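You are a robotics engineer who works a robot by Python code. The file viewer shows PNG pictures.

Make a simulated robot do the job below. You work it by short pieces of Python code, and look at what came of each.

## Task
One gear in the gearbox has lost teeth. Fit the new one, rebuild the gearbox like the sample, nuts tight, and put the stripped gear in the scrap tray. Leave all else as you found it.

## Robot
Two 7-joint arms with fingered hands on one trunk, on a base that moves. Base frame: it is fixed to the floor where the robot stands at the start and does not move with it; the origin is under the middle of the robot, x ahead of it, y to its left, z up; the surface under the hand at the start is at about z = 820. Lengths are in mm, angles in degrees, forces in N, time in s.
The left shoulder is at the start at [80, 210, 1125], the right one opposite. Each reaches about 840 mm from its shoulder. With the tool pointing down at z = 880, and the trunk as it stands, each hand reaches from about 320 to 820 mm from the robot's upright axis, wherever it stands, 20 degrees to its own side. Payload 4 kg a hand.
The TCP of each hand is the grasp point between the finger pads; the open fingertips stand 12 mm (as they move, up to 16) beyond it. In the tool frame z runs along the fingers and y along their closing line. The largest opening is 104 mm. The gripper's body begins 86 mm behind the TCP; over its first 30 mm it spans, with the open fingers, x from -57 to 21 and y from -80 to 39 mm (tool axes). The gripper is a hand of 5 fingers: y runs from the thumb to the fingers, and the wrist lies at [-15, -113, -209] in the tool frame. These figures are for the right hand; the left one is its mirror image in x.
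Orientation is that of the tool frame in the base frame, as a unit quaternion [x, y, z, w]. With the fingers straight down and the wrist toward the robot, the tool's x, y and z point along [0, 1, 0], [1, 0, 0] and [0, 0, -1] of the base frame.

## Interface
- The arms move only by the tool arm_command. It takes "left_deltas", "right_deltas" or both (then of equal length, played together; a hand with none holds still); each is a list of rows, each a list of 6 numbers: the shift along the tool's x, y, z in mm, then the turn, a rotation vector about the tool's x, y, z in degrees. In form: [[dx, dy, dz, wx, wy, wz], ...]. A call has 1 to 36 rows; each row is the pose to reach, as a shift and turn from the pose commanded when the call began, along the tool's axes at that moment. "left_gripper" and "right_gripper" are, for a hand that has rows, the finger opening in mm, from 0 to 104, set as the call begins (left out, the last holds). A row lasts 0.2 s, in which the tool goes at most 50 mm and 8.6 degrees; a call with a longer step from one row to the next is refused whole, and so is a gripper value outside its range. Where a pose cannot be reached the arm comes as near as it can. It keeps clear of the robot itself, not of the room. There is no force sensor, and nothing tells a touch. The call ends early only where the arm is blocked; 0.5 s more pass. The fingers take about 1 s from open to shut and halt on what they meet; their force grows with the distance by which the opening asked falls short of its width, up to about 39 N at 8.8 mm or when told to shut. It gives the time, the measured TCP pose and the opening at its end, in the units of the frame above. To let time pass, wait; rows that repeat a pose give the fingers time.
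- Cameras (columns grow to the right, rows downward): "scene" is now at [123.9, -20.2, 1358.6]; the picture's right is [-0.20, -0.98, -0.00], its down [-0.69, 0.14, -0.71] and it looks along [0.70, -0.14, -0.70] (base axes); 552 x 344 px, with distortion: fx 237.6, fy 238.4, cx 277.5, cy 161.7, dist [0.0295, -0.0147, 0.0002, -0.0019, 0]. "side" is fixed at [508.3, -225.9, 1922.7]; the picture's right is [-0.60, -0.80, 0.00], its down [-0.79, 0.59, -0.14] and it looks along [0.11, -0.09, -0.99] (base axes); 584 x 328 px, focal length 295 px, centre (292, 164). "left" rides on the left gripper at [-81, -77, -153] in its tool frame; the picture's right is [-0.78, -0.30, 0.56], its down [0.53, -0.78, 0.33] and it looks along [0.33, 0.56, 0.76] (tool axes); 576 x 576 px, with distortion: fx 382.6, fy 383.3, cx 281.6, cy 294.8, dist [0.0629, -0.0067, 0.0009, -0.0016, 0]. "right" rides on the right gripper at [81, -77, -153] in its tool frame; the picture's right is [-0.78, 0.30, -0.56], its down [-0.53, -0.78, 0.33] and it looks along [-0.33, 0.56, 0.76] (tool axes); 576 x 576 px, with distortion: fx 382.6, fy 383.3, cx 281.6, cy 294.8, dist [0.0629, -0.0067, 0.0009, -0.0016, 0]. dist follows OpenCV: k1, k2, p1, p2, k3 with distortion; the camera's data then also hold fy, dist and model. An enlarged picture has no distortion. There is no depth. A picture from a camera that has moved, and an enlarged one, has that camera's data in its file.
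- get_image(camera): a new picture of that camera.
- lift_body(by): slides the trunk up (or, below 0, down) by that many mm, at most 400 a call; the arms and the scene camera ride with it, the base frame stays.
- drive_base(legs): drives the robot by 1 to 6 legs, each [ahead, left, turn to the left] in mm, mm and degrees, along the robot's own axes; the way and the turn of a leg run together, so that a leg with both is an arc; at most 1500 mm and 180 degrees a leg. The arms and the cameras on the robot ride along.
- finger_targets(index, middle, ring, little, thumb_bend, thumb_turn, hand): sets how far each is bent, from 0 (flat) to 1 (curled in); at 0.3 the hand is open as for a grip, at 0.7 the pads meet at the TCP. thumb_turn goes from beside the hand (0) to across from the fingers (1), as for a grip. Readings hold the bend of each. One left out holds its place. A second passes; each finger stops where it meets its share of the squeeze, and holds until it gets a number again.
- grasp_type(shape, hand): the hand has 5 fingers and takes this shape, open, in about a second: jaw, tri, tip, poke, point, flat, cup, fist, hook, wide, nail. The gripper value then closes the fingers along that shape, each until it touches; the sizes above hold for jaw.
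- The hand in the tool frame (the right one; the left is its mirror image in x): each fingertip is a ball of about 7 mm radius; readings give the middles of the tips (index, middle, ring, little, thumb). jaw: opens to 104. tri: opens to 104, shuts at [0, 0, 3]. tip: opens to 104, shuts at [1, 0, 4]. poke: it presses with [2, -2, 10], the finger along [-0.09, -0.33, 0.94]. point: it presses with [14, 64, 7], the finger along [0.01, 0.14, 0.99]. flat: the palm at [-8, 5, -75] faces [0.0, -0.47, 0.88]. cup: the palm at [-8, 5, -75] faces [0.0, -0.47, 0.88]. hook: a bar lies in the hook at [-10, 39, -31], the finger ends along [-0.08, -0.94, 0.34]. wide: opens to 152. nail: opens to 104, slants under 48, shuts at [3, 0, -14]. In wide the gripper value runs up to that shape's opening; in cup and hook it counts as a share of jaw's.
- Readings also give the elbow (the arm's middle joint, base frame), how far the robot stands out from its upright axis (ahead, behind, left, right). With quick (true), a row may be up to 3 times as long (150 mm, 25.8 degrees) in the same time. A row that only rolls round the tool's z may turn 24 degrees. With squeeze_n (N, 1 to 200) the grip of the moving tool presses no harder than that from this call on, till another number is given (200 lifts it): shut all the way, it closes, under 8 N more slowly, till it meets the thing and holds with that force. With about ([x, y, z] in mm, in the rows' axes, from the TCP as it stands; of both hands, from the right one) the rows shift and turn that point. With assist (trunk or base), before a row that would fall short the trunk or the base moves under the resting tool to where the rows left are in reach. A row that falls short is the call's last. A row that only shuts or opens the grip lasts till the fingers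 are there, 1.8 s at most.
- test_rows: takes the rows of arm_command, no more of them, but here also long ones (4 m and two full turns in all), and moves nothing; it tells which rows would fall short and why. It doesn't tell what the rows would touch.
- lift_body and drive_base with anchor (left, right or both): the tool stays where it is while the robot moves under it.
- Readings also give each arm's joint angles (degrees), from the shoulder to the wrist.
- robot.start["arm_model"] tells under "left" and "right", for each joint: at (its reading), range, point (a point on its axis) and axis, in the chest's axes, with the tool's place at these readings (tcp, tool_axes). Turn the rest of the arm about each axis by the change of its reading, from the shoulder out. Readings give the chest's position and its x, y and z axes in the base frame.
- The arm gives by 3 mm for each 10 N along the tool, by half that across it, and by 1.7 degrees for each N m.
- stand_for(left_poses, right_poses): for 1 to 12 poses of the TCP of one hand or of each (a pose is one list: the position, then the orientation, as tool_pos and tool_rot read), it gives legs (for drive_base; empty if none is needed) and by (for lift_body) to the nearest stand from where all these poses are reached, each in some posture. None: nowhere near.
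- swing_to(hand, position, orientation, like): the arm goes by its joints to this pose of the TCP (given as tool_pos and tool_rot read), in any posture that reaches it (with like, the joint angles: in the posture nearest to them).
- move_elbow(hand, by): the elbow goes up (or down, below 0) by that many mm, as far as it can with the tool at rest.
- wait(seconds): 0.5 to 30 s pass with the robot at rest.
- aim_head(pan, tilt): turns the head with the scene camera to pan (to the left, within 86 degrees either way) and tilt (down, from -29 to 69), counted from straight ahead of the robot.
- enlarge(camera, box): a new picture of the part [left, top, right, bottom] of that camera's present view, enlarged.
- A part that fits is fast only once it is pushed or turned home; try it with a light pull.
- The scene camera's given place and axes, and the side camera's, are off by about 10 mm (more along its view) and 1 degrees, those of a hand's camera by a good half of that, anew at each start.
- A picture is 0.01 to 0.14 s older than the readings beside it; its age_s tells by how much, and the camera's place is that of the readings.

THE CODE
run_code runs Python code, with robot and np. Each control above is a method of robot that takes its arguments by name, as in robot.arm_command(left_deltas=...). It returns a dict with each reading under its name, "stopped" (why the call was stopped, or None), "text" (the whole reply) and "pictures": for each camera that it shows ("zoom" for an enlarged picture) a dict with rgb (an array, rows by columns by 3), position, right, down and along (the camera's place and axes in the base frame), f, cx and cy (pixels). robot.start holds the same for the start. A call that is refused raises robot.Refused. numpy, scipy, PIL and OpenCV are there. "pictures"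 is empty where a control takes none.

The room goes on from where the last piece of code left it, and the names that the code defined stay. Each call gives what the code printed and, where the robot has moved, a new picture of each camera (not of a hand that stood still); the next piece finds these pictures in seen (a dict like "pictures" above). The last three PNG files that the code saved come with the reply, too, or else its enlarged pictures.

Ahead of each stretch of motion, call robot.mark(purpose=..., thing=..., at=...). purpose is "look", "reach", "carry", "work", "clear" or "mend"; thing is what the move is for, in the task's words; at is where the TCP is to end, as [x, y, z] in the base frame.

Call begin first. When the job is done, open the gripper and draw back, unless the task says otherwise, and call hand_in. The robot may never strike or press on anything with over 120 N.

Request:
begin()

```text
The code runs in /workdir/runs/start0.
time_s: 0.0
left_tool_pos: [457.4, 112.8, 1062.5]
left_tool_rot: [0.708, 0.706, 0.0, -0.002]
left_gripper_width: 103.9
left_shape: jaw
left_bend: [0.3, 0.3, 0.3, 0.3, 0.3, 0.97]
left_fingertips: [[-6.0, 58.5, 3.4], [10.9, 58.9, 4.5], [28.2, 59.5, 0.0], [43.2, 56.7, -18.8], [0.5, -58.6, 2.1]]
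left_joint angles: [-51.5, 74.5, 37.3, 110.1, -59.8, -115.4, -30.4]
left_elbow: [247.6, -21.7, 1028.6]
right_tool_pos: [485.5, -361.5, 957.7]
right_tool_rot: [0.707, 0.707, 0.0, -0.001]
right_gripper_width: 103.8
right_shape: jaw
right_bend: [0.3, 0.3, 0.3, 0.3, 0.3, 0.97]
right_fingertips: [[5.6, 58.0, 2.6], [-11.1, 58.4, 3.9], [-27.4, 59.1, 0.1], [-42.6, 56.6, -19.0], [0.0, -59.1, 1.5]]
right_joint angles: [31.5, 45.3, -2.2, 104.5, 20.8, -114.7, -14.8]
right_elbow: [248.4, -315.3, 900.8]
trunk travel left (down, up): [-500.0, 340.0]
robot x, y, heading: [1.3, 1.1, 0.3]
stands out: [561.0, 270.0, 299.0, 424.0]
chest position: [3.9, -0.5, 1124.8]
chest axes: [[1.0, 0.0, -0.0025], [0.0, 1.0, 0.0012], [0.0025, -0.0012, 1.0]]
head pan, tilt: [-11.6, 44.6]
at 0 s; pictures: scene, right, left, side
```

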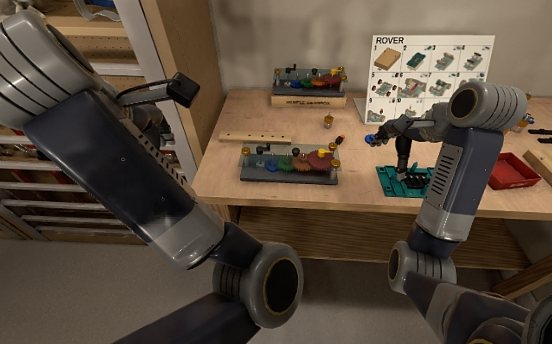

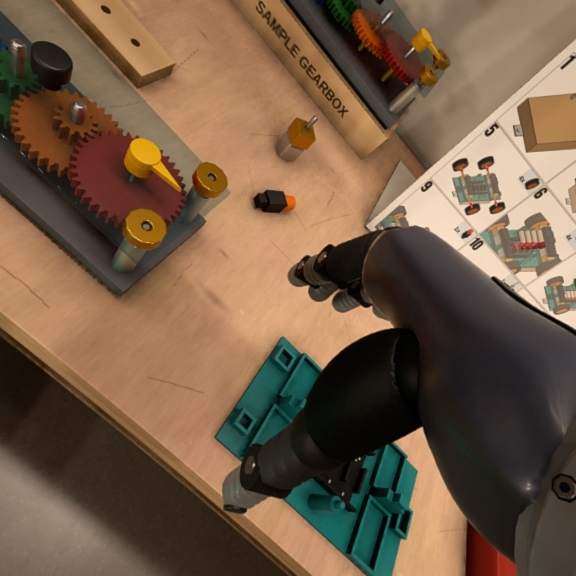

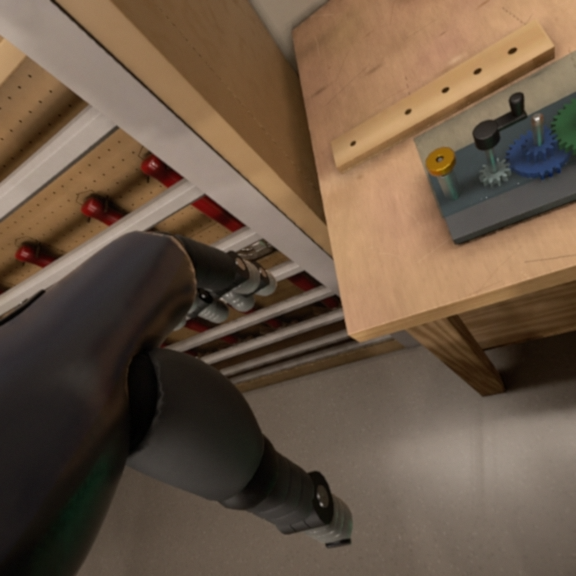

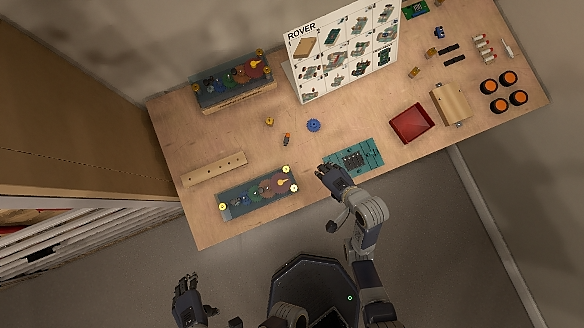

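```python
import numpy as np, cv2
from PIL import Image
print(robot.start.keys())
print(robot.start['arm_model'])
for k,v in robot.start['pictures'].items():
    print(k,{a:(b if a!='rgb' else b.shape) for a,b in v.items()})
r=robot.enlarge(camera='scene',box=[210,120,370,200])
print(r['text'])
r=robot.enlarge(camera='scene',box=[250,50,370,120])
r=robot.enlarge(camera='side',box=[170,100,340,240])
```

```text
dict_keys(['stopped', 'text', 'time_s', 'left_tool_pos', 'left_tool_rot', 'left_gripper_width', 'left_shape', 'left_bend', 'left_fingertips', 'left_joint angles', 'left_elbow', 'right_tool_pos', 'right_tool_rot', 'right_gripper_width', 'right_shape', 'right_bend', 'right_fingertips', 'right_joint angles', 'right_elbow', 'trunk travel left (down, up)', 'robot x, y, heading', 'stands out', 'chest position', 'chest axes', 'head pan, tilt', 'pictures', 'arm_model'])
{'left': {'at': [-51.53, 74.51, 37.29, 110.1, -59.75, -115.37, -30.37], 'range': [[-107.0, 107.0], [-66.0, 124.0], [-147.0, 147.0], [2.0, 147.0], [-164.0, 164.0], [-115.0, 115.0], [-172.0, 172.0]], 'point': [[77.0, 211.4, 70.0], [77.2, 211.3, 0.0], [131.2, 143.4, -23.8], [245.1, -19.3, -94.7], [264.4, 37.4, -17.1], [338.2, 130.8, 148.6], [380.5, 130.7, 92.9]], 'axis': [[-0.0025, 0.0012, 1.0], [-0.7829, -0.6221, -0.0012], [-0.6002, 0.7548, 0.2646], [-0.5237, -0.6209, 0.5833], [-0.3615, -0.4581, -0.8121], [0.4026, -0.8623, 0.3071], [-0.605, 0.0011, 0.7963]], 'slides': [False, False, False, False, False, False, False], 'tcp': [452.5, 115.5, -60.1], 'tool_axes': [[0.0, 1.0, -0.0015], [1.0, 0.0, 0.0039], [0.0039, -0.0015, -1.0]]}, 'right': {'at': [31.52, 45.25, -2.17, 104.45, 20.81, -114.7, -14.8], 'range': [[-107.0, 107.0], [-66.0, 124.0], [-147.0, 147.0], [2.0, 147.0], [-164.0, 164.0], [-115.0, 115.0], [-172.0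, 172.0]], 'point': [[77.0, -208.6, 70.5], [77.2, -208.7, 0.5], [131.8, -242.2, -62.6], [247.0, -313.6, -224.3], [275.0, -326.9, -131.3], [366.1, -374.1, 45.1], [408.5, -374.2, -10.7]], 'axis': [[0.0025, -0.0012, -1.0], [-0.5228, -0.8525, -0.0003], [0.6072, -0.3721, -0.702], [-0.4998, -0.8658, 0.0267], [0.4466, -0.2312, 0.8644], [-0.2035, -0.967, -0.1535], [0.605, -0.0009, -0.7962]], 'slides': [False, False, False, False, False, False, False], 'tcp': [480.4, -359.3, -163.7], 'tool_axes': [[0.0001, 1.0, -0.0011], [1.0, -0.0001, 0.004], [0.004, -0.0011, -1.0]]}}
scene {'position': array([ 123.9,  -20.2, 1358.6]), 'right': array([-2.013e-01, -9.795e-01, -7.000e-04]), 'down': array([-0.6891,  0.1421, -0.7106]), 'along': array([ 0.6961, -0.1426, -0.7036]), 'f': 237.6, 'cx': 277.5, 'cy': 161.7, 'fy': 238.4, 'dist': array([ 0.0295, -0.0147,  0.0002, -0.0019,  0.    ]), 'model': 'radial', 'age_s': 0.024, 'rgb': (344, 552, 3)}
right {'position': array([ 407.5, -280. , 1110.7]), 'right': array([ 0.2952, -0.7778,  0.555 ]), 'down': array([-0.778 , -0.5328, -0.3328]), 'along': array([ 0.5546, -0.3335, -0.7624]), 'f': 382.6, 'cx': 281.6, 'cy': 294.8, 'fy': 383.3, 'dist': array([ 0.0629, -0.0067,  0.0009, -0.0016,  0.    ]), 'model': 'radial', 'age_s': 0.016, 'rgb': (576, 576, 3)}
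left {'position': array([ 381.4,   33. , 1215.4]), 'right': array([-0.2975, -0.7751, -0.5574]), 'down': array([-0.7768,  0.5359, -0.3306]), 'along': array([ 0.5549,  0.3346, -0.7616]), 'f': 382.6, 'cx': 281.6, 'cy': 294.8, 'fy': 383.3, 'dist': array([ 0.0629, -0.0067,  0.0009, -0.0016,  0.    ]), 'model': 'radial', 'age_s': 0.017, 'rgb': (576, 576, 3)}
side {'position': array([ 508.3, -225.9, 1922.7]), 'right': array([-0.5997, -0.8002,  0.    ]), 'down': array([-0.792 ,  0.5936, -0.1428]), 'along': array([ 0.1143, -0.0856, -0.9897]), 'f': 295.1, 'cx': 292.0, 'cy': 164.0, 'age_s': 0.039, 'rgb': (328, 584, 3)}
3.46 times; it has an f, cx and cy of its own
at 0 s; pictures: 002_zoom.png, 003_zoom.png, 004_zoom.png
```

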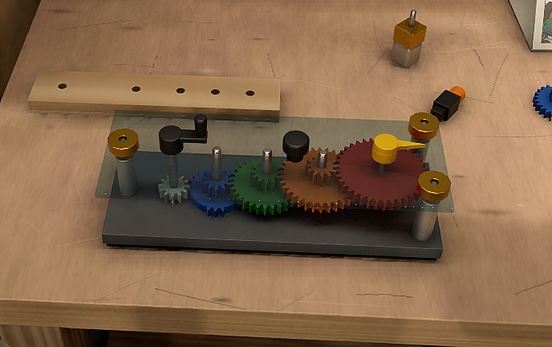

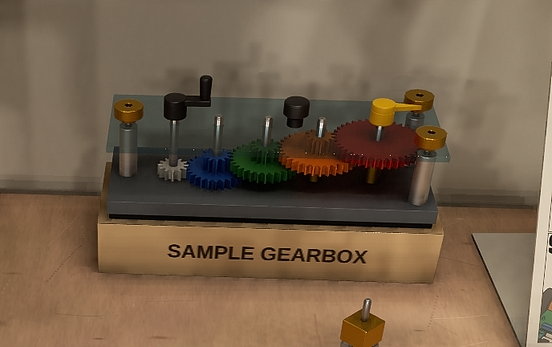

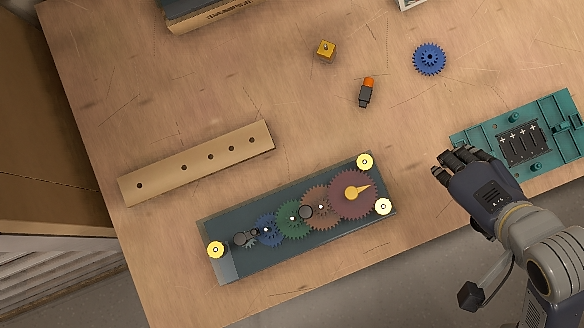

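```python
def zoom(cam,box,name=None,scale=1):
    r=robot.enlarge(camera=cam,box=box)
    p=r['pictures']['zoom']
    if name:
        im=Image.fromarray(p['rgb'])
        if scale!=1: im=im.resize((int(im.width*scale),int(im.height*scale)),Image.LANCZOS)
        im.save(name)
    return p
z1=zoom('scene',[236,140,296,186],'a.png',2)
z2=zoom('scene',[286,140,346,186],'b.png',2)
z3=zoom('left',[410,70,576,236],'c.png',2)
print(z1['rgb'].shape,z1['f'])
```

```text
(347, 552, 3) 1797.4
at 0 s; pictures: a.png, b.png, c.png
```

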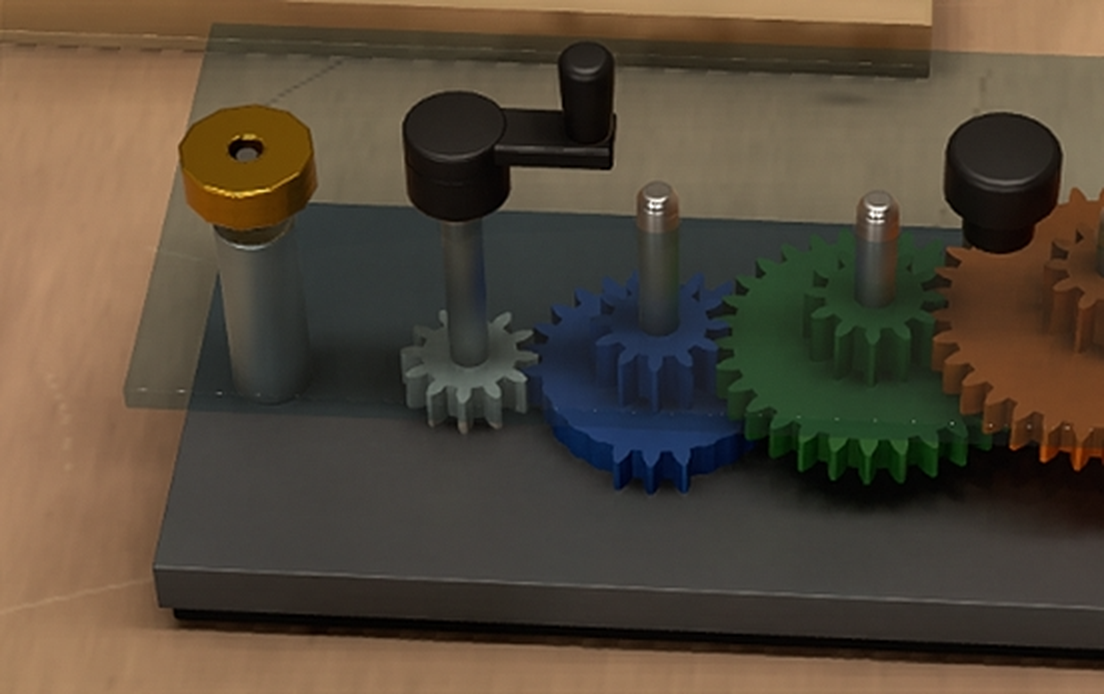

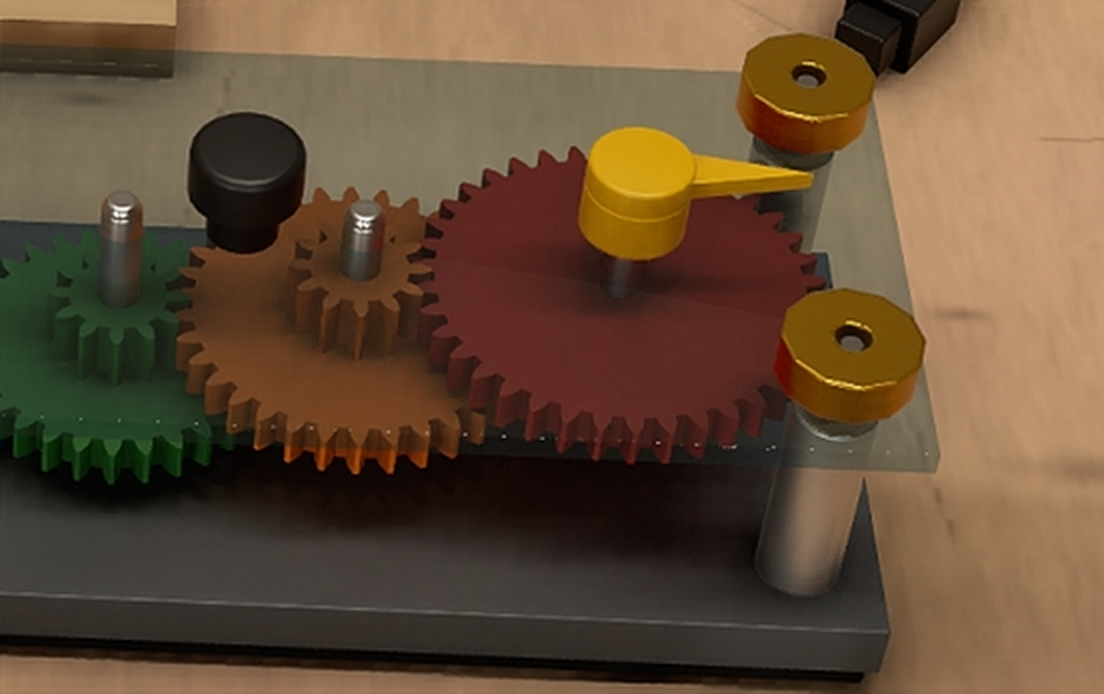

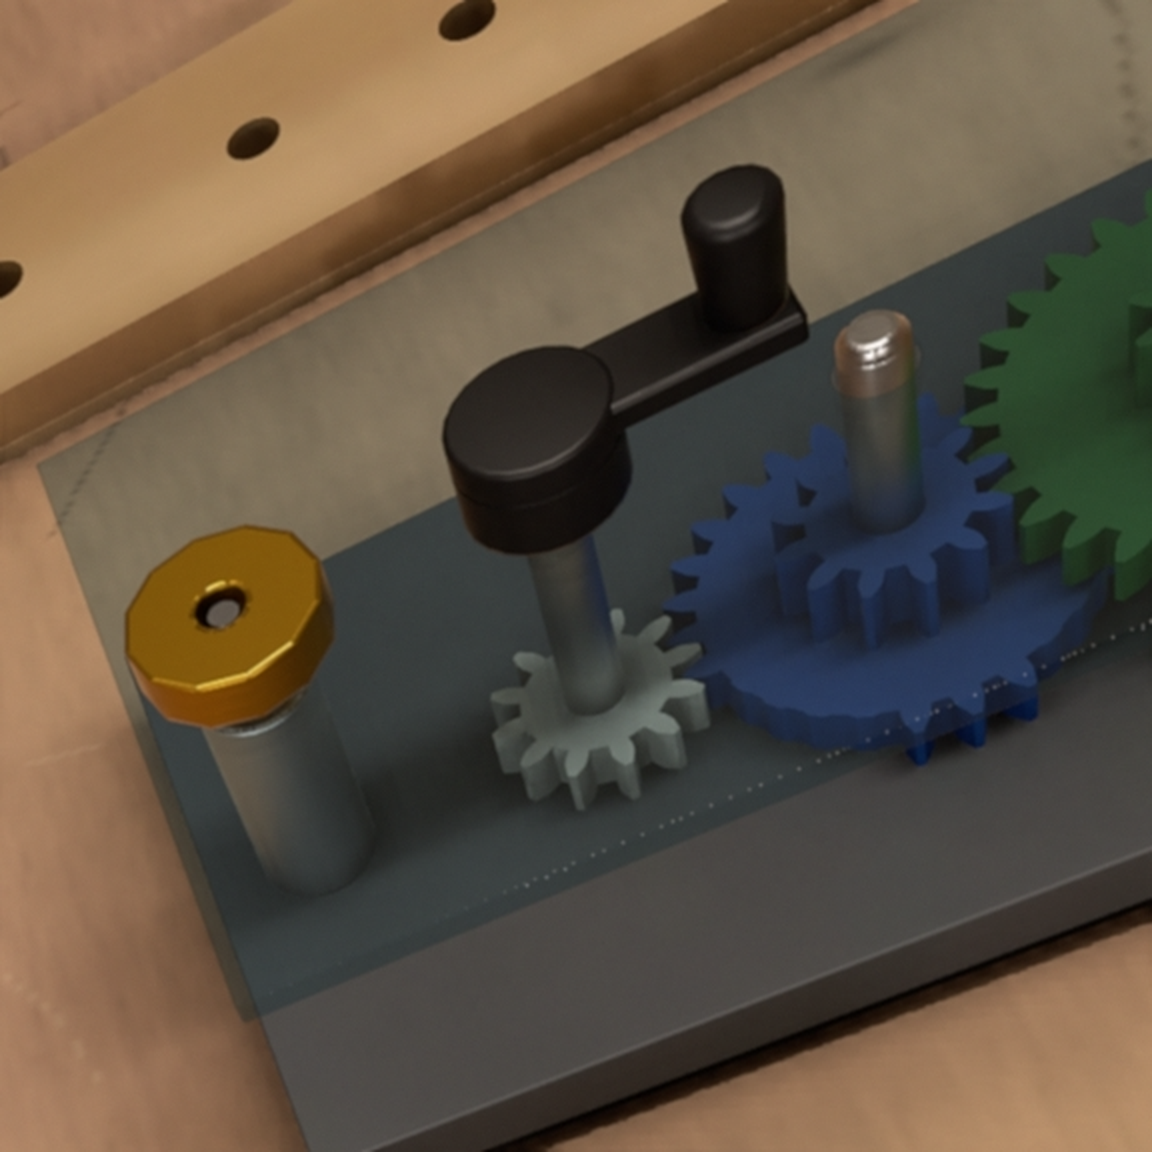

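```python
z4=zoom('right',[0,30,250,300],'a.png',2)
z5=zoom('scene',[268,60,352,112],'b.png',2)
z6=zoom('side',[210,155,310,225],'c.png',2)
```

```text
at 0 s; pictures: a.png, b.png, c.png
```

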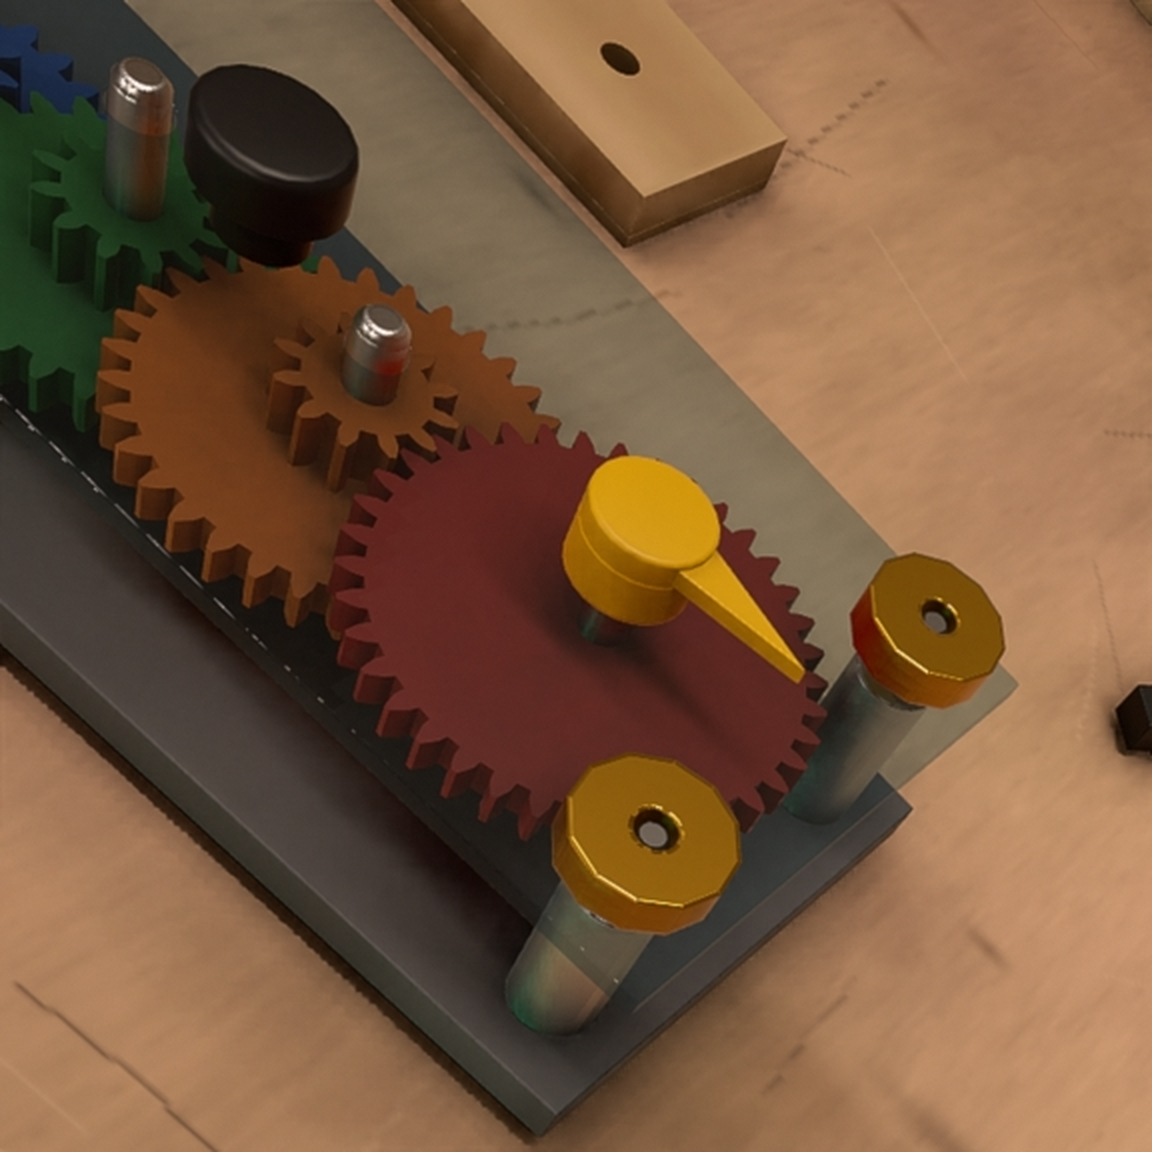

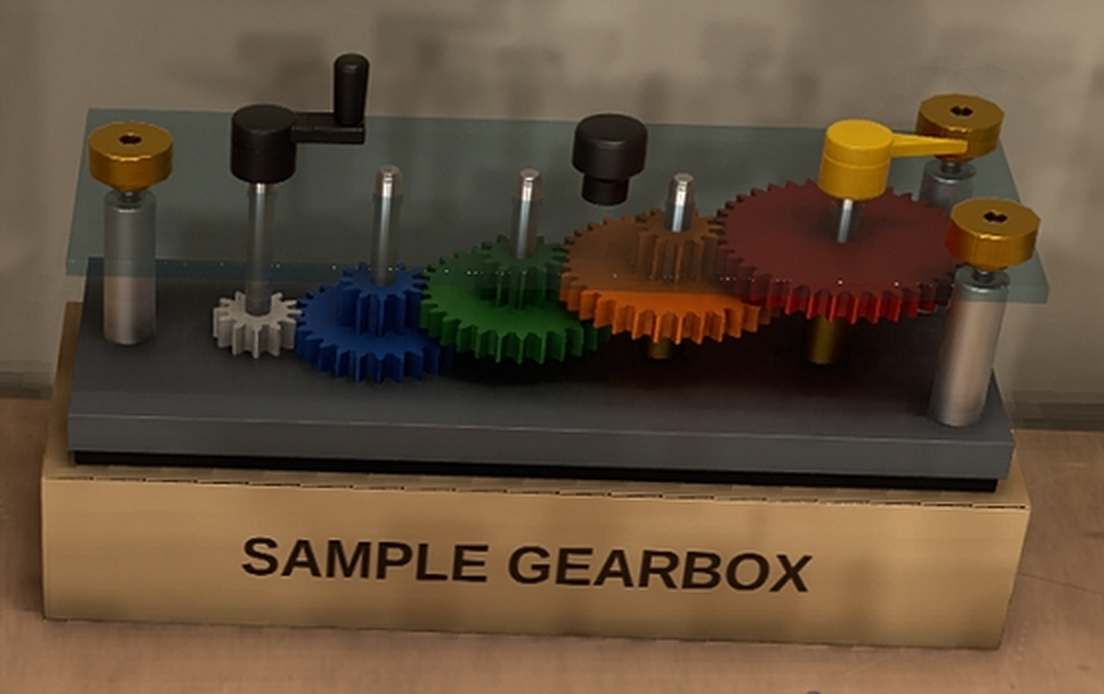

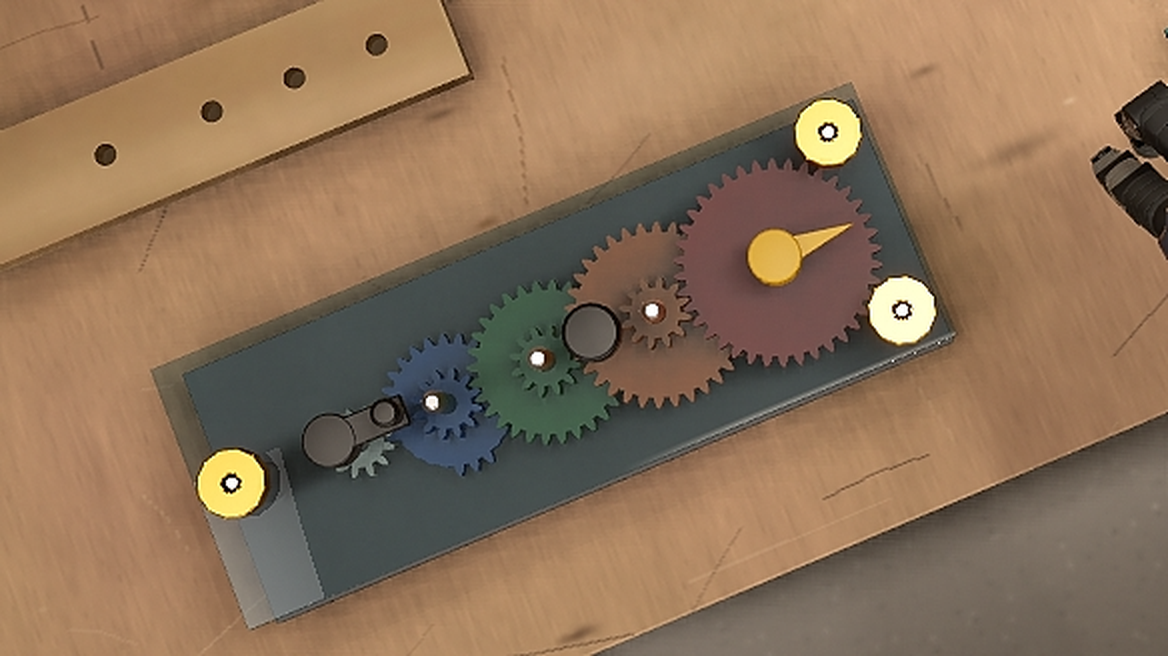

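```python
z7=zoom('side',[255,105,335,155],'a.png',2)
z8=zoom('scene',[345,115,405,160],'b.png',2)
z9=zoom('side',[370,20,560,170],'c.png',2)
```

```text
at 0 s; pictures: a.png, b.png, c.png
```

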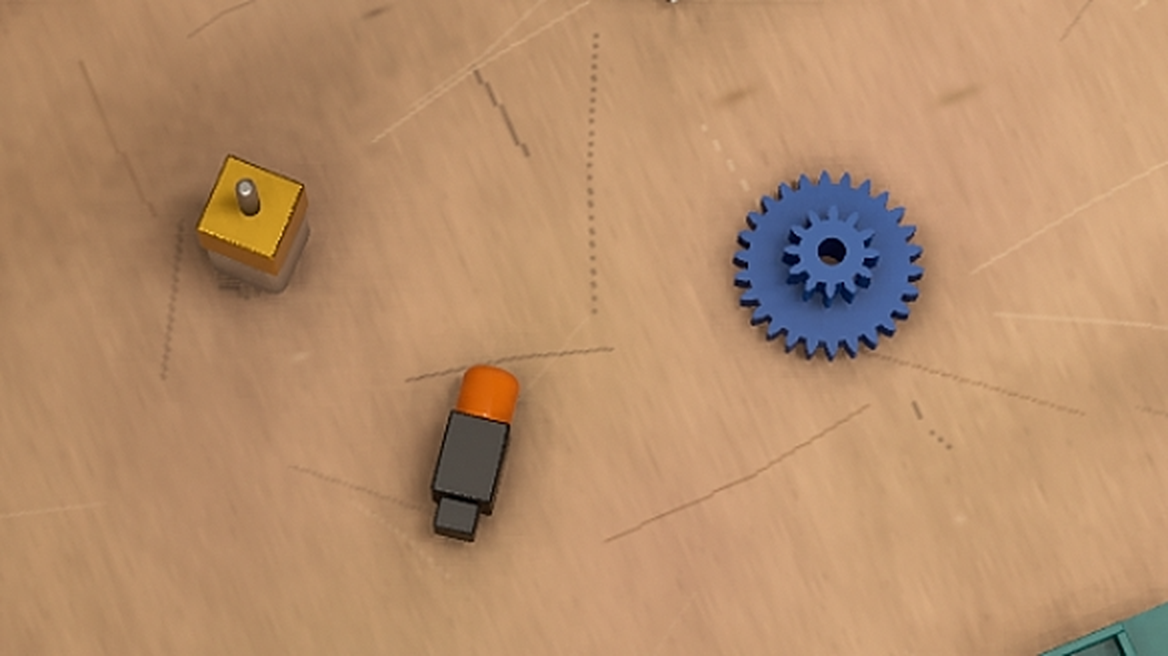

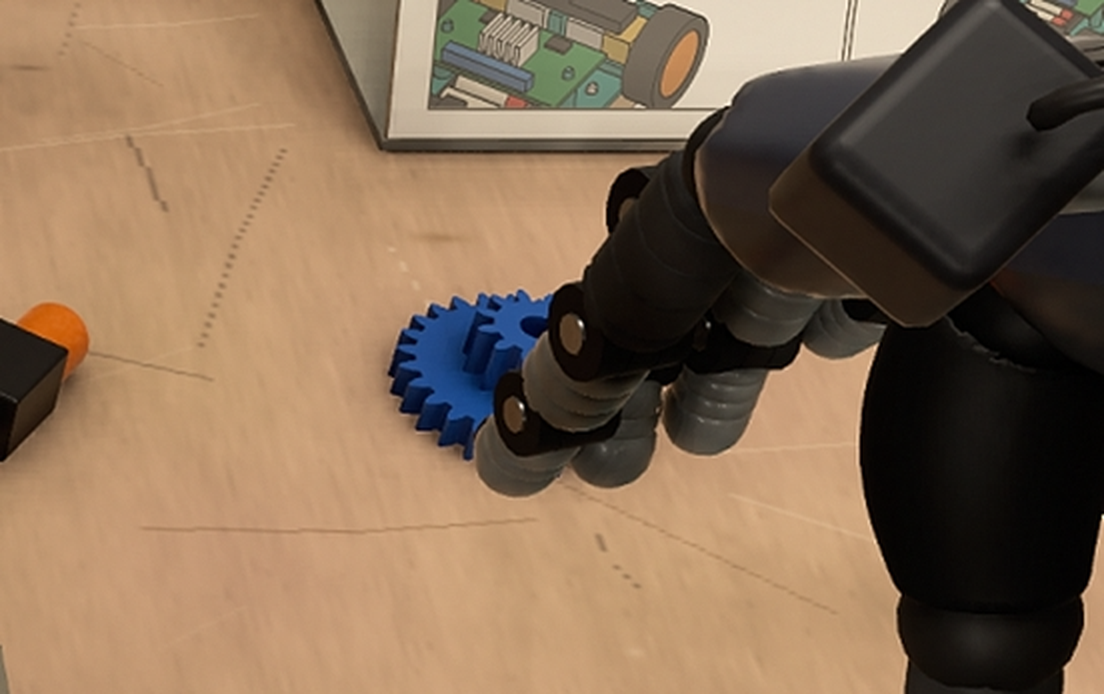

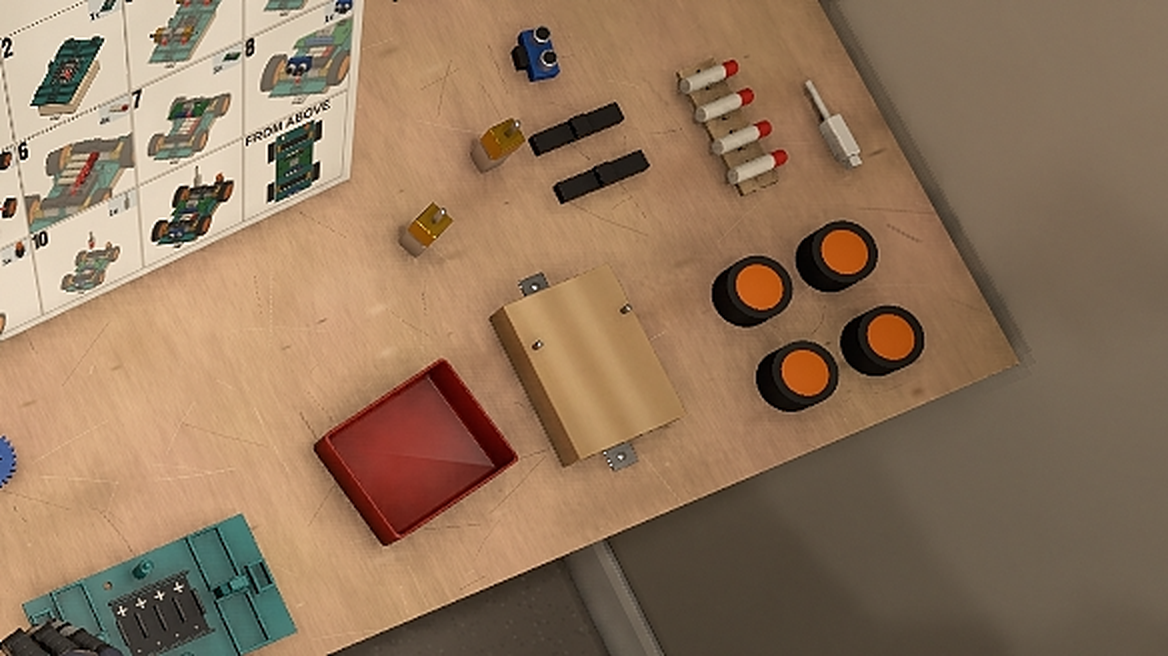

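```python
z10=zoom('scene',[470,130,552,200],'a.png',2)
z11=zoom('side',[185,45,285,120],'b.png',2)
z12=zoom('right',[290,0,470,160],'c.png',2)
```

```text
at 0 s; pictures: a.png, b.png, c.png
```

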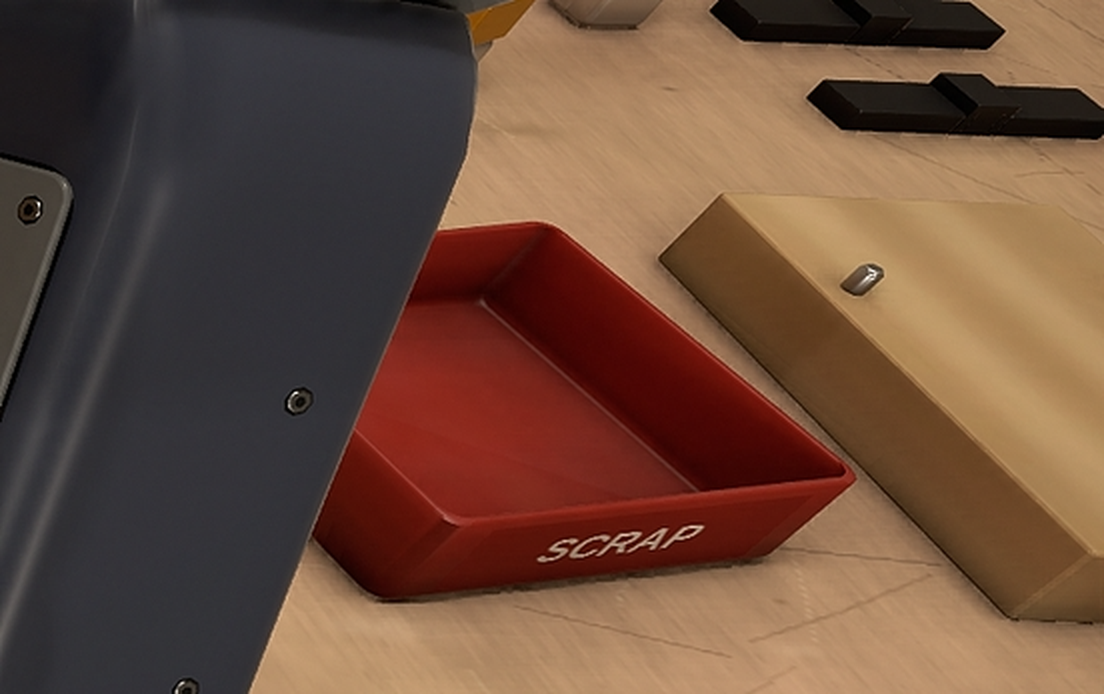

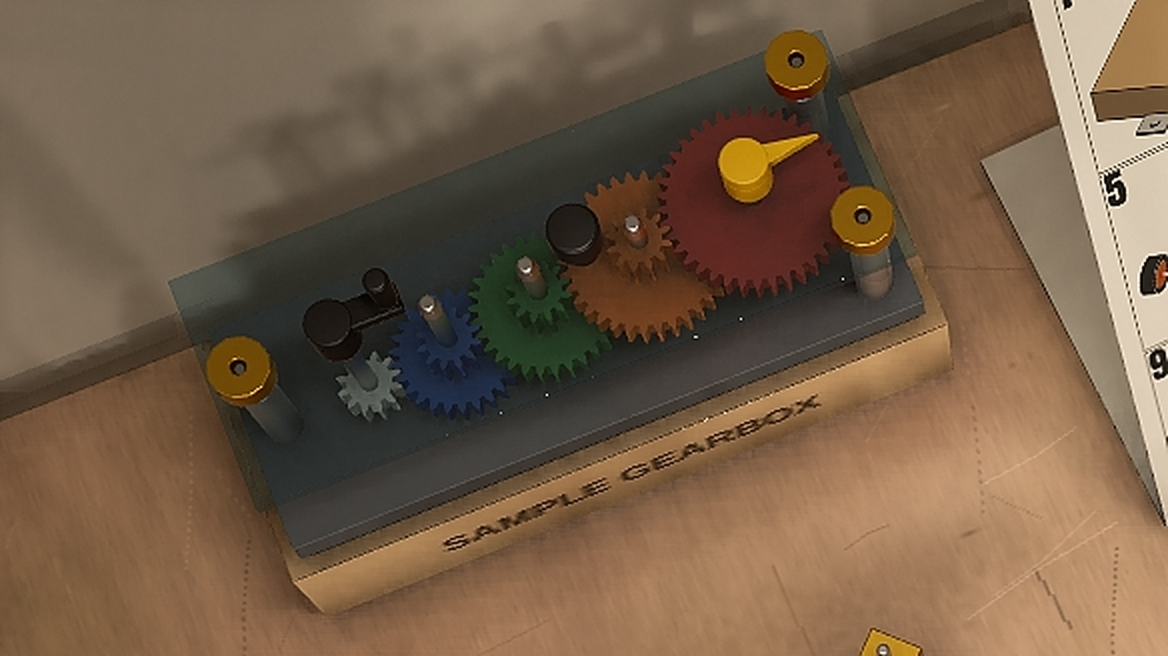

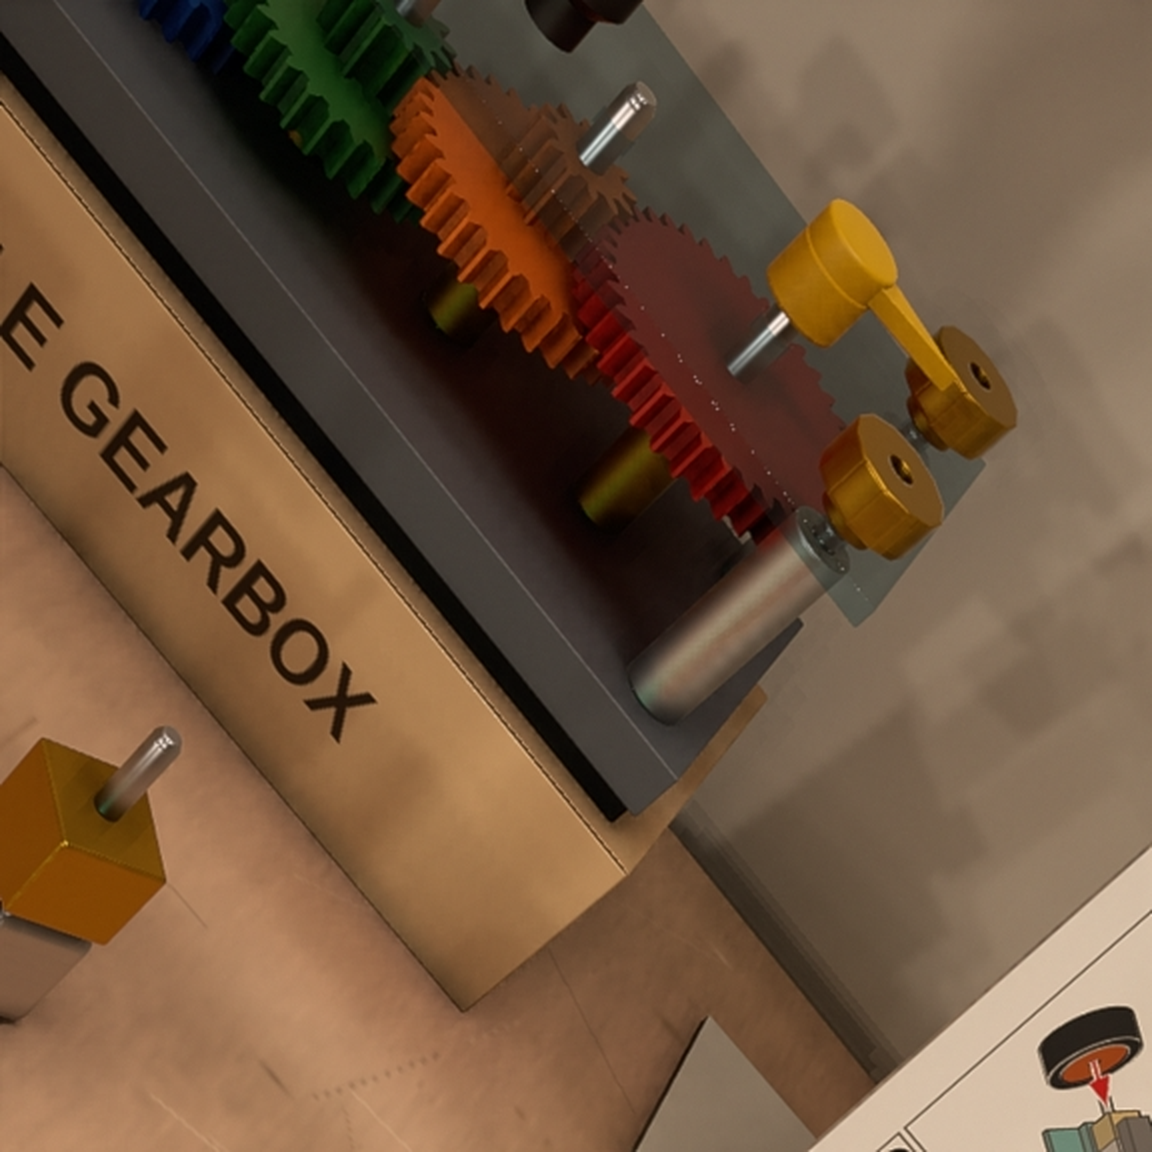

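```python
from scipy.spatial.transform import Rotation as Rot
from scipy.optimize import least_squares
np.set_printoptions(precision=2,suppress=True,linewidth=160)
for z in (z1,z3,z4,z6): print({a:(b if a!='rgb' else b.shape) for a,b in z.items()})
OBS=[]
def Rc(p): 
    M=np.array([p['right'],p['down'],p['along']]).T
    u,s,vt=np.linalg.svd(M); return u@vt
def add(cam,p,pts,scale=1,sig=1.0,view=0):
    for k,(u,v) in pts.items():
        uu=(u+0.5)/scale-0.5; vv=(v+0.5)/scale-0.5
        OBS.append(dict(cam=cam,pos=np.array(p['position'],float),R=Rc(p),f=p['f'],x=(uu-p['cx'])/p['f'],y=(vv-p['cy'])/p.get('fy',p['f']),name=k,sig=sig,view=view))
add('scene',z1,dict(nutL=(246,151),crank=(454,124),handle=(586,60),sB=(657,189),sG=(877,199),knob=(1003,147),cFL=(212,23),bNL=(154,567)),2)
add('scene',z2,dict(sO=(366,208),ptr=(639,160),nutF=(808,74),nutN=(852,336),bNR=(889,632)),2)
add('left',z3,dict(nutL=(220,604),crank=(528,411),handle=(733,198),sB=(873,328),cFL=(38,464),h3=(467,19),h2=(253,138)),2)
add('right',z4,dict(sG=(139,75),knob=(271,121),sO=(382,322),ptr=(654,512),nutF=(937,615),nutN=(656,828),h5=(620,58),bNR=(553,1116),cFR=(1018,684)),2)
add('side',z6,dict(nutL=(231,483),crank=(328,440),handle=(384,411),sB=(432,401),sG=(538,358),knob=(591,332),sO=(652,310),ptr=(773,257),nutF=(828,131),nutN=(902,310),h2=(105,154),h3=(211,111),h5=(376,44),cFL=(150,369),cFR=(851,82)),2)
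add('scene',z5,dict(SnutL=(130,139),Scrank=(263,116),SsB=(388,171),SsG=(529,174),SsO=(683,178),Sknob=(610,128),Sptr=(858,135),SnutF=(961,110),SnutN=(994,216)),2)
add('side',z11,dict(SnutL=(238,366),Scrank=(327,322),SsB=(427,303),SsG=(525,264),SsO=(631,223),Sknob=(572,231),Sptr=(743,161),SnutF=(796,60),SnutN=(863,216)),2)
add('right',z12,dict(SsO=(643,95),Sptr=(865,243),SnutF=(981,375),SnutN=(902,467),mot=(170,738)),2)
add('side',z7,dict(mot=(245,187)),2)
CAMS=['scene','side','left','right']
def tri(obs,cal=None):
    A=np.zeros((3,3));b=np.zeros(3)
    for o in obs:
        R,P=o['R'],o['pos']
        if cal is not None:
            c=cal[o['cam']]; P=P+R@c[:3]; R=R@Rot.from_rotvec(np.radians(c[3:])).as_matrix()
        d=R@np.array([o['x'],o['y'],1]);d/=np.linalg.norm(d)
        M=np.eye(3)-np.outer(d,d);A+=M;b+=M@P
    return np.linalg.solve(A,b)
def BA():
    names=sorted({o['name'] for o in OBS if sum(q['name']==o['name'] for q in OBS)>1})
    X0=np.array([tri([o for o in OBS if o['name']==n]) for n in names])
    def res(x):
        cal={c:x[6*i:6*i+6] for i,c in enumerate(CAMS)}
        X=dict(zip(names,x[24:].reshape(-1,3)))
        r=[]
        dR={c:Rot.from_rotvec(np.radians(cal[c][3:])).as_matrix() for c in CAMS}
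        for o in OBS:
            if o['name'] not in X: continue
            c=cal[o['cam']]
            q=(o['R']@dR[o['cam']]).T@(X[o['name']]-o['pos']-o['R']@c[:3])
            r+= [(q[0]/q[2]-o['x'])*o['f']/o['sig'],(q[1]/q[2]-o['y'])*o['f']/o['sig']]
        for c in CAMS:
            s=1 if c in('scene','side') else .55
            r+=list(cal[c][:3]/(s*np.array([6,6,10])))+list(cal[c][3:]/(s*.6))
        return np.array(r)
    s=least_squares(res,np.r_[np.zeros(24),X0.ravel()])
    return {c:s.x[6*i:6*i+6] for i,c in enumerate(CAMS)},dict(zip(names,s.x[24:].reshape(-1,3))),s
cal,X,s=BA()
print(cal); print(np.abs(s.fun).max(),np.sqrt((s.fun**2).mean()))
for k,v in X.items(): print(k,v)
```

```text
{'position': array([ 123.9,  -20.2, 1358.6]), 'right': array([-0.2 , -0.98, -0.  ]), 'down': array([-0.69,  0.14, -0.71]), 'along': array([ 0.7 , -0.14, -0.7 ]), 'f': 1797.4, 'cx': 362.7, 'cy': 163.2, 'age_s': 0.024, 'rgb': (347, 552, 3)}
{'position': array([ 381.4,   33. , 1215.4]), 'right': array([-0.3 , -0.78, -0.56]), 'down': array([-0.78,  0.54, -0.33]), 'along': array([ 0.55,  0.33, -0.76]), 'f': 1359.7, 'cx': -443.0, 'cy': 778.9, 'age_s': 0.017, 'rgb': (576, 576, 3)}
{'position': array([ 407.5, -280. , 1110.7]), 'right': array([ 0.3 , -0.78,  0.56]), 'down': array([-0.78, -0.53, -0.33]), 'along': array([ 0.55, -0.33, -0.76]), 'f': 838.6, 'cx': 619.9, 'cy': 564.5, 'age_s': 0.016, 'rgb': (576, 576, 3)}
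{'position': array([ 508.3, -225.9, 1922.7]), 'right': array([-0.6, -0.8,  0. ]), 'down': array([-0.79,  0.59, -0.14]), 'along': array([ 0.11, -0.09, -0.99]), 'f': 1383.0, 'cx': 441.9, 'cy': 42.2, 'age_s': 0.039, 'rgb': (328, 584, 3)}
{'scene': array([-21.74,  -9.82, -16.01,  -0.83,   1.14,   1.39]), 'side': array([-52.93,  -1.77, -29.68,  -0.41,   3.18,   2.17]), 'left': array([25.16, -4.9 , -9.42, -0.78, -4.2 , -2.44]), 'right': array([ -3.36,   1.55, -20.33,  -1.38,   0.42,   2.07])}
19.117014419615717 3.0958198385708573
Scrank [1029.47 -256.47  953.01]
Sknob [1000.34 -358.11  951.09]
SnutF [1007.02 -478.51  941.07]
SnutL [1040.55 -217.47  945.07]
SnutN [ 936.17 -457.48  941.82]
Sptr [ 982.25 -432.51  948.97]
SsB [1019.5  -294.46  935.8 ]
SsG [1008.4  -336.54  935.2 ]
SsO [ 996.18 -382.45  933.96]
bNR [ 525.24 -278.31  825.97]
cFL [714.1  -21.65 876.62]
cFR [ 627.96 -308.8   878.5 ]
crank [645.29 -66.17 900.59]
h2 [792.03 -77.19 835.82]
h3 [ 781.7  -112.22  836.66]
h5 [ 765.33 -171.16  829.52]
handle [638.73 -91.64 918.5 ]
knob [ 614.18 -168.63  900.04]
mot [ 804.5  -358.34  874.53]
nutF [ 617.57 -288.36  891.67]
nutL [656.46 -26.09 891.29]
nutN [ 546.56 -267.63  891.33]
ptr [ 593.34 -241.97  899.22]
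sB [ 636.58 -103.19  885.15]
sG [ 620.91 -145.77  884.74]
sO [ 607.43 -192.08  884.37]
at 0 s; pictures: none, as the robot has not moved
```

```python
for o in OBS:
    if o['cam']=='left' and o['name']=='h3': o['name']='h4'
for o in OBS:
    if o['cam']=='left' and o['name']=='h2': o['name']='h3'
add('side',z6,dict(h4=(294,77)),2)
cal,X,s=BA()
print(cal); print(np.abs(s.fun).max(),np.sqrt((s.fun**2).mean()))
for k,v in X.items(): print(k,v)
```

```text
{'scene': array([ 1.17, -0.31,  6.93, -0.37, -0.35, -0.61]), 'side': array([ 1.47, -0.86, -6.25, -0.22,  0.01, -0.23]), 'left': array([-0.01, -1.35,  4.21,  0.15,  0.03, -0.2 ]), 'right': array([-1.29,  1.02, -5.51, -0.08, -0.03,  0.26])}
1.0220783847270802 0.33450886415174375
Scrank [1031.75 -240.34  945.26]
Sknob [1004.92 -341.18  945.04]
SnutF [1015.06 -458.43  936.67]
SnutL [1042.19 -201.36  936.79]
SnutN [ 943.71 -440.32  937.38]
Sptr [ 988.69 -414.22  944.19]
SsB [1022.83 -277.95  928.99]
SsG [1012.69 -319.63  929.11]
SsO [1001.34 -364.66  928.95]
bNR [ 531.51 -280.59  825.96]
cFL [704.65 -27.06 873.79]
cFR [ 634.27 -306.41  874.6 ]
crank [639.36 -69.49 896.36]
h3 [785.16 -95.86 821.77]
h4 [ 776.73 -130.54  821.41]
h5 [ 767.51 -164.8   822.84]
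handle [633.62 -94.58 913.69]
knob [ 613.54 -170.55  896.66]
mot [ 811.07 -348.06  870.06]
nutF [ 622.52 -286.83  888.37]
nutL [649.63 -30.02 887.65]
nutN [ 551.99 -269.33  888.43]
ptr [ 596.4  -242.58  896.04]
sB [ 629.96 -106.87  881.57]
sG [ 619.42 -148.07  881.54]
sO [ 608.17 -193.59  881.39]
at 0 s; pictures: none, as the robot has not moved
```

```python
def camPR(p,cam,cal_=None):
    c=(cal_ or cal)[cam]; R=Rc(p); P=np.array(p['position'],float)+R@c[:3]
    return P,R@Rot.from_rotvec(np.radians(c[3:])).as_matrix()
def proj(p,cam,Xw):
    P,R=camPR(p,cam); q=(np.atleast_2d(Xw)-P)@R
    x=q[:,0]/q[:,2];y=q[:,1]/q[:,2]
    if p.get('dist') is not None:
        k1,k2,p1,p2,k3=p['dist']; r2=x*x+y*y; k=1+k1*r2+k2*r2**2+k3*r2**3
        x,y=x*k+2*p1*x*y+p2*(r2+2*x*x), y*k+p1*(r2+2*y*y)+2*p2*x*y
    return np.c_[x*p['f']+p['cx'],y*p.get('fy',p['f'])+p['cy']]
def ray(p,cam,uv,scale=1):
    P,R=camPR(p,cam); u=(uv[0]+.5)/scale-.5; v=(uv[1]+.5)/scale-.5
    if p.get('dist') is not None:
        K=np.array([[p['f'],0,p['cx']],[0,p.get('fy',p['f']),p['cy']],[0,0,1]])
        x,y=cv2.undistortPoints(np.array([[[u,v]]],float),K,np.array(p['dist'])).ravel()
    else: x=(u-p['cx'])/p['f'];y=(v-p['cy'])/p.get('fy',p['f'])
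    d=R@np.array([x,y,1]);return P,d/np.linalg.norm(d)
def onz(p,cam,uv,z,scale=1):
    P,d=ray(p,cam,uv,scale);return P+d*(z-P[2])/d[2]
def topmap(p,cam,z,xr,yr,res=1.0,grid=50):
    xs=np.arange(xr[1],xr[0],-res);ys=np.arange(yr[1],yr[0],-res)
    YY,XX=np.meshgrid(ys,xs)
    uv=proj(p,cam,np.c_[XX.ravel(),YY.ravel(),np.full(XX.size,z)]).astype(np.float32)
    im=cv2.remap(p['rgb'],uv[:,0].reshape(XX.shape),uv[:,1].reshape(XX.shape),cv2.INTER_CUBIC).copy()
    if grid:
      for x in range(int(np.ceil(xr[0]/grid))*grid,int(xr[1]),grid):
        r=int((xr[1]-x)/res);cv2.line(im,(0,r),(im.shape[1],r),(255,255,255),1);cv2.putText(im,str(x),(2,r-2),0,.45,(255,255,0),1)
      for y in range(int(np.ceil(yr[0]/grid))*grid,int(yr[1]),grid):
        c=int((yr[1]-y)/res);cv2.line(im,(c,0),(c,im.shape[0]),(255,255,255),1);cv2.putText(im,str(y),(c+2,12),0,.45,(255,255,0),1)
    return im
zs=zoom('side',[140,40,450,260])
Image.fromarray(topmap(zs,'side',812,(330,1100),(-850,150),0.8)).save('a.png')
S=dict(robot.start)
def Ryaw(a): # tool down, tool y (thumb->fingers) at heading a deg
    a=np.radians(a); y=np.array([np.cos(a),np.sin(a),0]); z=np.array([0,0,-1.]); return np.array([np.cross(y,z),y,z]).T
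def pose(h): return np.array(S[h+'_tool_pos'],float),Rot.from_quat(S[h+'_tool_rot']).as_matrix()
def delta(P0,R0,P,R): return list(R0.T@(np.array(P)-P0))+list(np.degrees(Rot.from_matrix(R0.T@R).as_rotvec()))
for h,n in (('right','nutN'),('right','nutL'),('left','nutL')):
    P0,R0=pose(h)
    for sg in (1,-1):
        rows=[delta(P0,R0,X[n]+[0,0,-3],Ryaw(sg*a)) for a in range(0,180,10)]
        r=robot.test_rows(**{h+'_deltas':rows})
        print(h,n,sg,r['text'])
```

```text
right nutN 1 every row is in reach
right fingertips at the last pose, as now bent (base frame): [[493.0, -264.0, 883.0], [495.0, -247.0, 882.0], [498.0, -231.0, 886.0], [502.0, -216.0, 905.0], [609.0, -279.0, 885.0]]
right nutN -1 every row is in reach
right fingertips at the last pose, as now bent (base frame): [[495.0, -284.0, 883.0], [491.0, -268.0, 882.0], [488.0, -251.0, 886.0], [487.0, -236.0, 905.0], [609.0, -258.0, 885.0]]
right nutL 1 right hand would fall short: row 12, 13, 14, 15, 16, 17, 18 (row 12: joint 4 at its end (1 is at the shoulder); short by 3.0 mm and 12.0 degrees; no clear posture reaches the last pose from here; it does with the base 200.0 mm ahead and 0.0 to the left; with assist the robot looks for a place from which the rows are in reach)
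right fingertips at the last pose, as now bent (base frame): [[590.0, -25.0, 882.0], [592.0, -8.0, 881.0], [595.0, 9.0, 885.0], [600.0, 23.0, 904.0], [707.0, -39.0, 884.0]]
right nutL -1 right hand would fall short: row 9, 10, 11, 12, 13, 14, 15, 16, 17, 18 (row 9: joint 4 at its end (1 is at the shoulder); short by 1.0 mm and 4.0 degrees; no clear posture reaches the last pose from here; it does with the base 200.0 mm ahead and 0.0 to the left; with assist the robot looks for a place from which the rows are in reach)
right fingertips at the last pose, as now bent (base frame): [[592.0, -45.0, 882.0], [588.0, -29.0, 881.0], [585.0, -12.0, 885.0], [585.0, 3.0, 904.0], [707.0, -19.0, 884.0]]
left nutL 1 left hand would fall short: row 8, 9, 10, 11, 12, 13, 14, 15, 16, 17, 18 (row 8: joint 4 at its end (1 is at the shoulder); short by 1.0 mm and 9.0 degrees; no clear posture reaches the last pose from here; it does with the base 200.0 mm ahead and 0.0 to the left; with assist the robot looks for a place from which the rows are in reach)
left fingertips at the last pose, as now bent (base frame): [[594.0, -13.0, 883.0], [590.0, -30.0, 882.0], [586.0, -46.0, 886.0], [586.0, -61.0, 905.0], [708.0, -39.0, 884.0]]
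left nutL -1 left hand would fall short: row 11, 12, 13, 14, 15, 16, 17, 18 (row 11: joint 4 at its end (1 is at the shoulder); short by 3.0 mm and 7.0 degrees; no clear posture reaches the last pose from here; it does with the base 200.0 mm ahead and 0.0 to the left; with assist the robot looks for a place from which the rows are in reach)
left fingertips at the last pose, as now bent (base frame): [[592.0, -33.0, 883.0], [594.0, -50.0, 882.0], [596.0, -67.0, 886.0], [601.0, -81.0, 905.0], [708.0, -18.0, 884.0]]
at 0 s; pictures: scene, side, a.png
```

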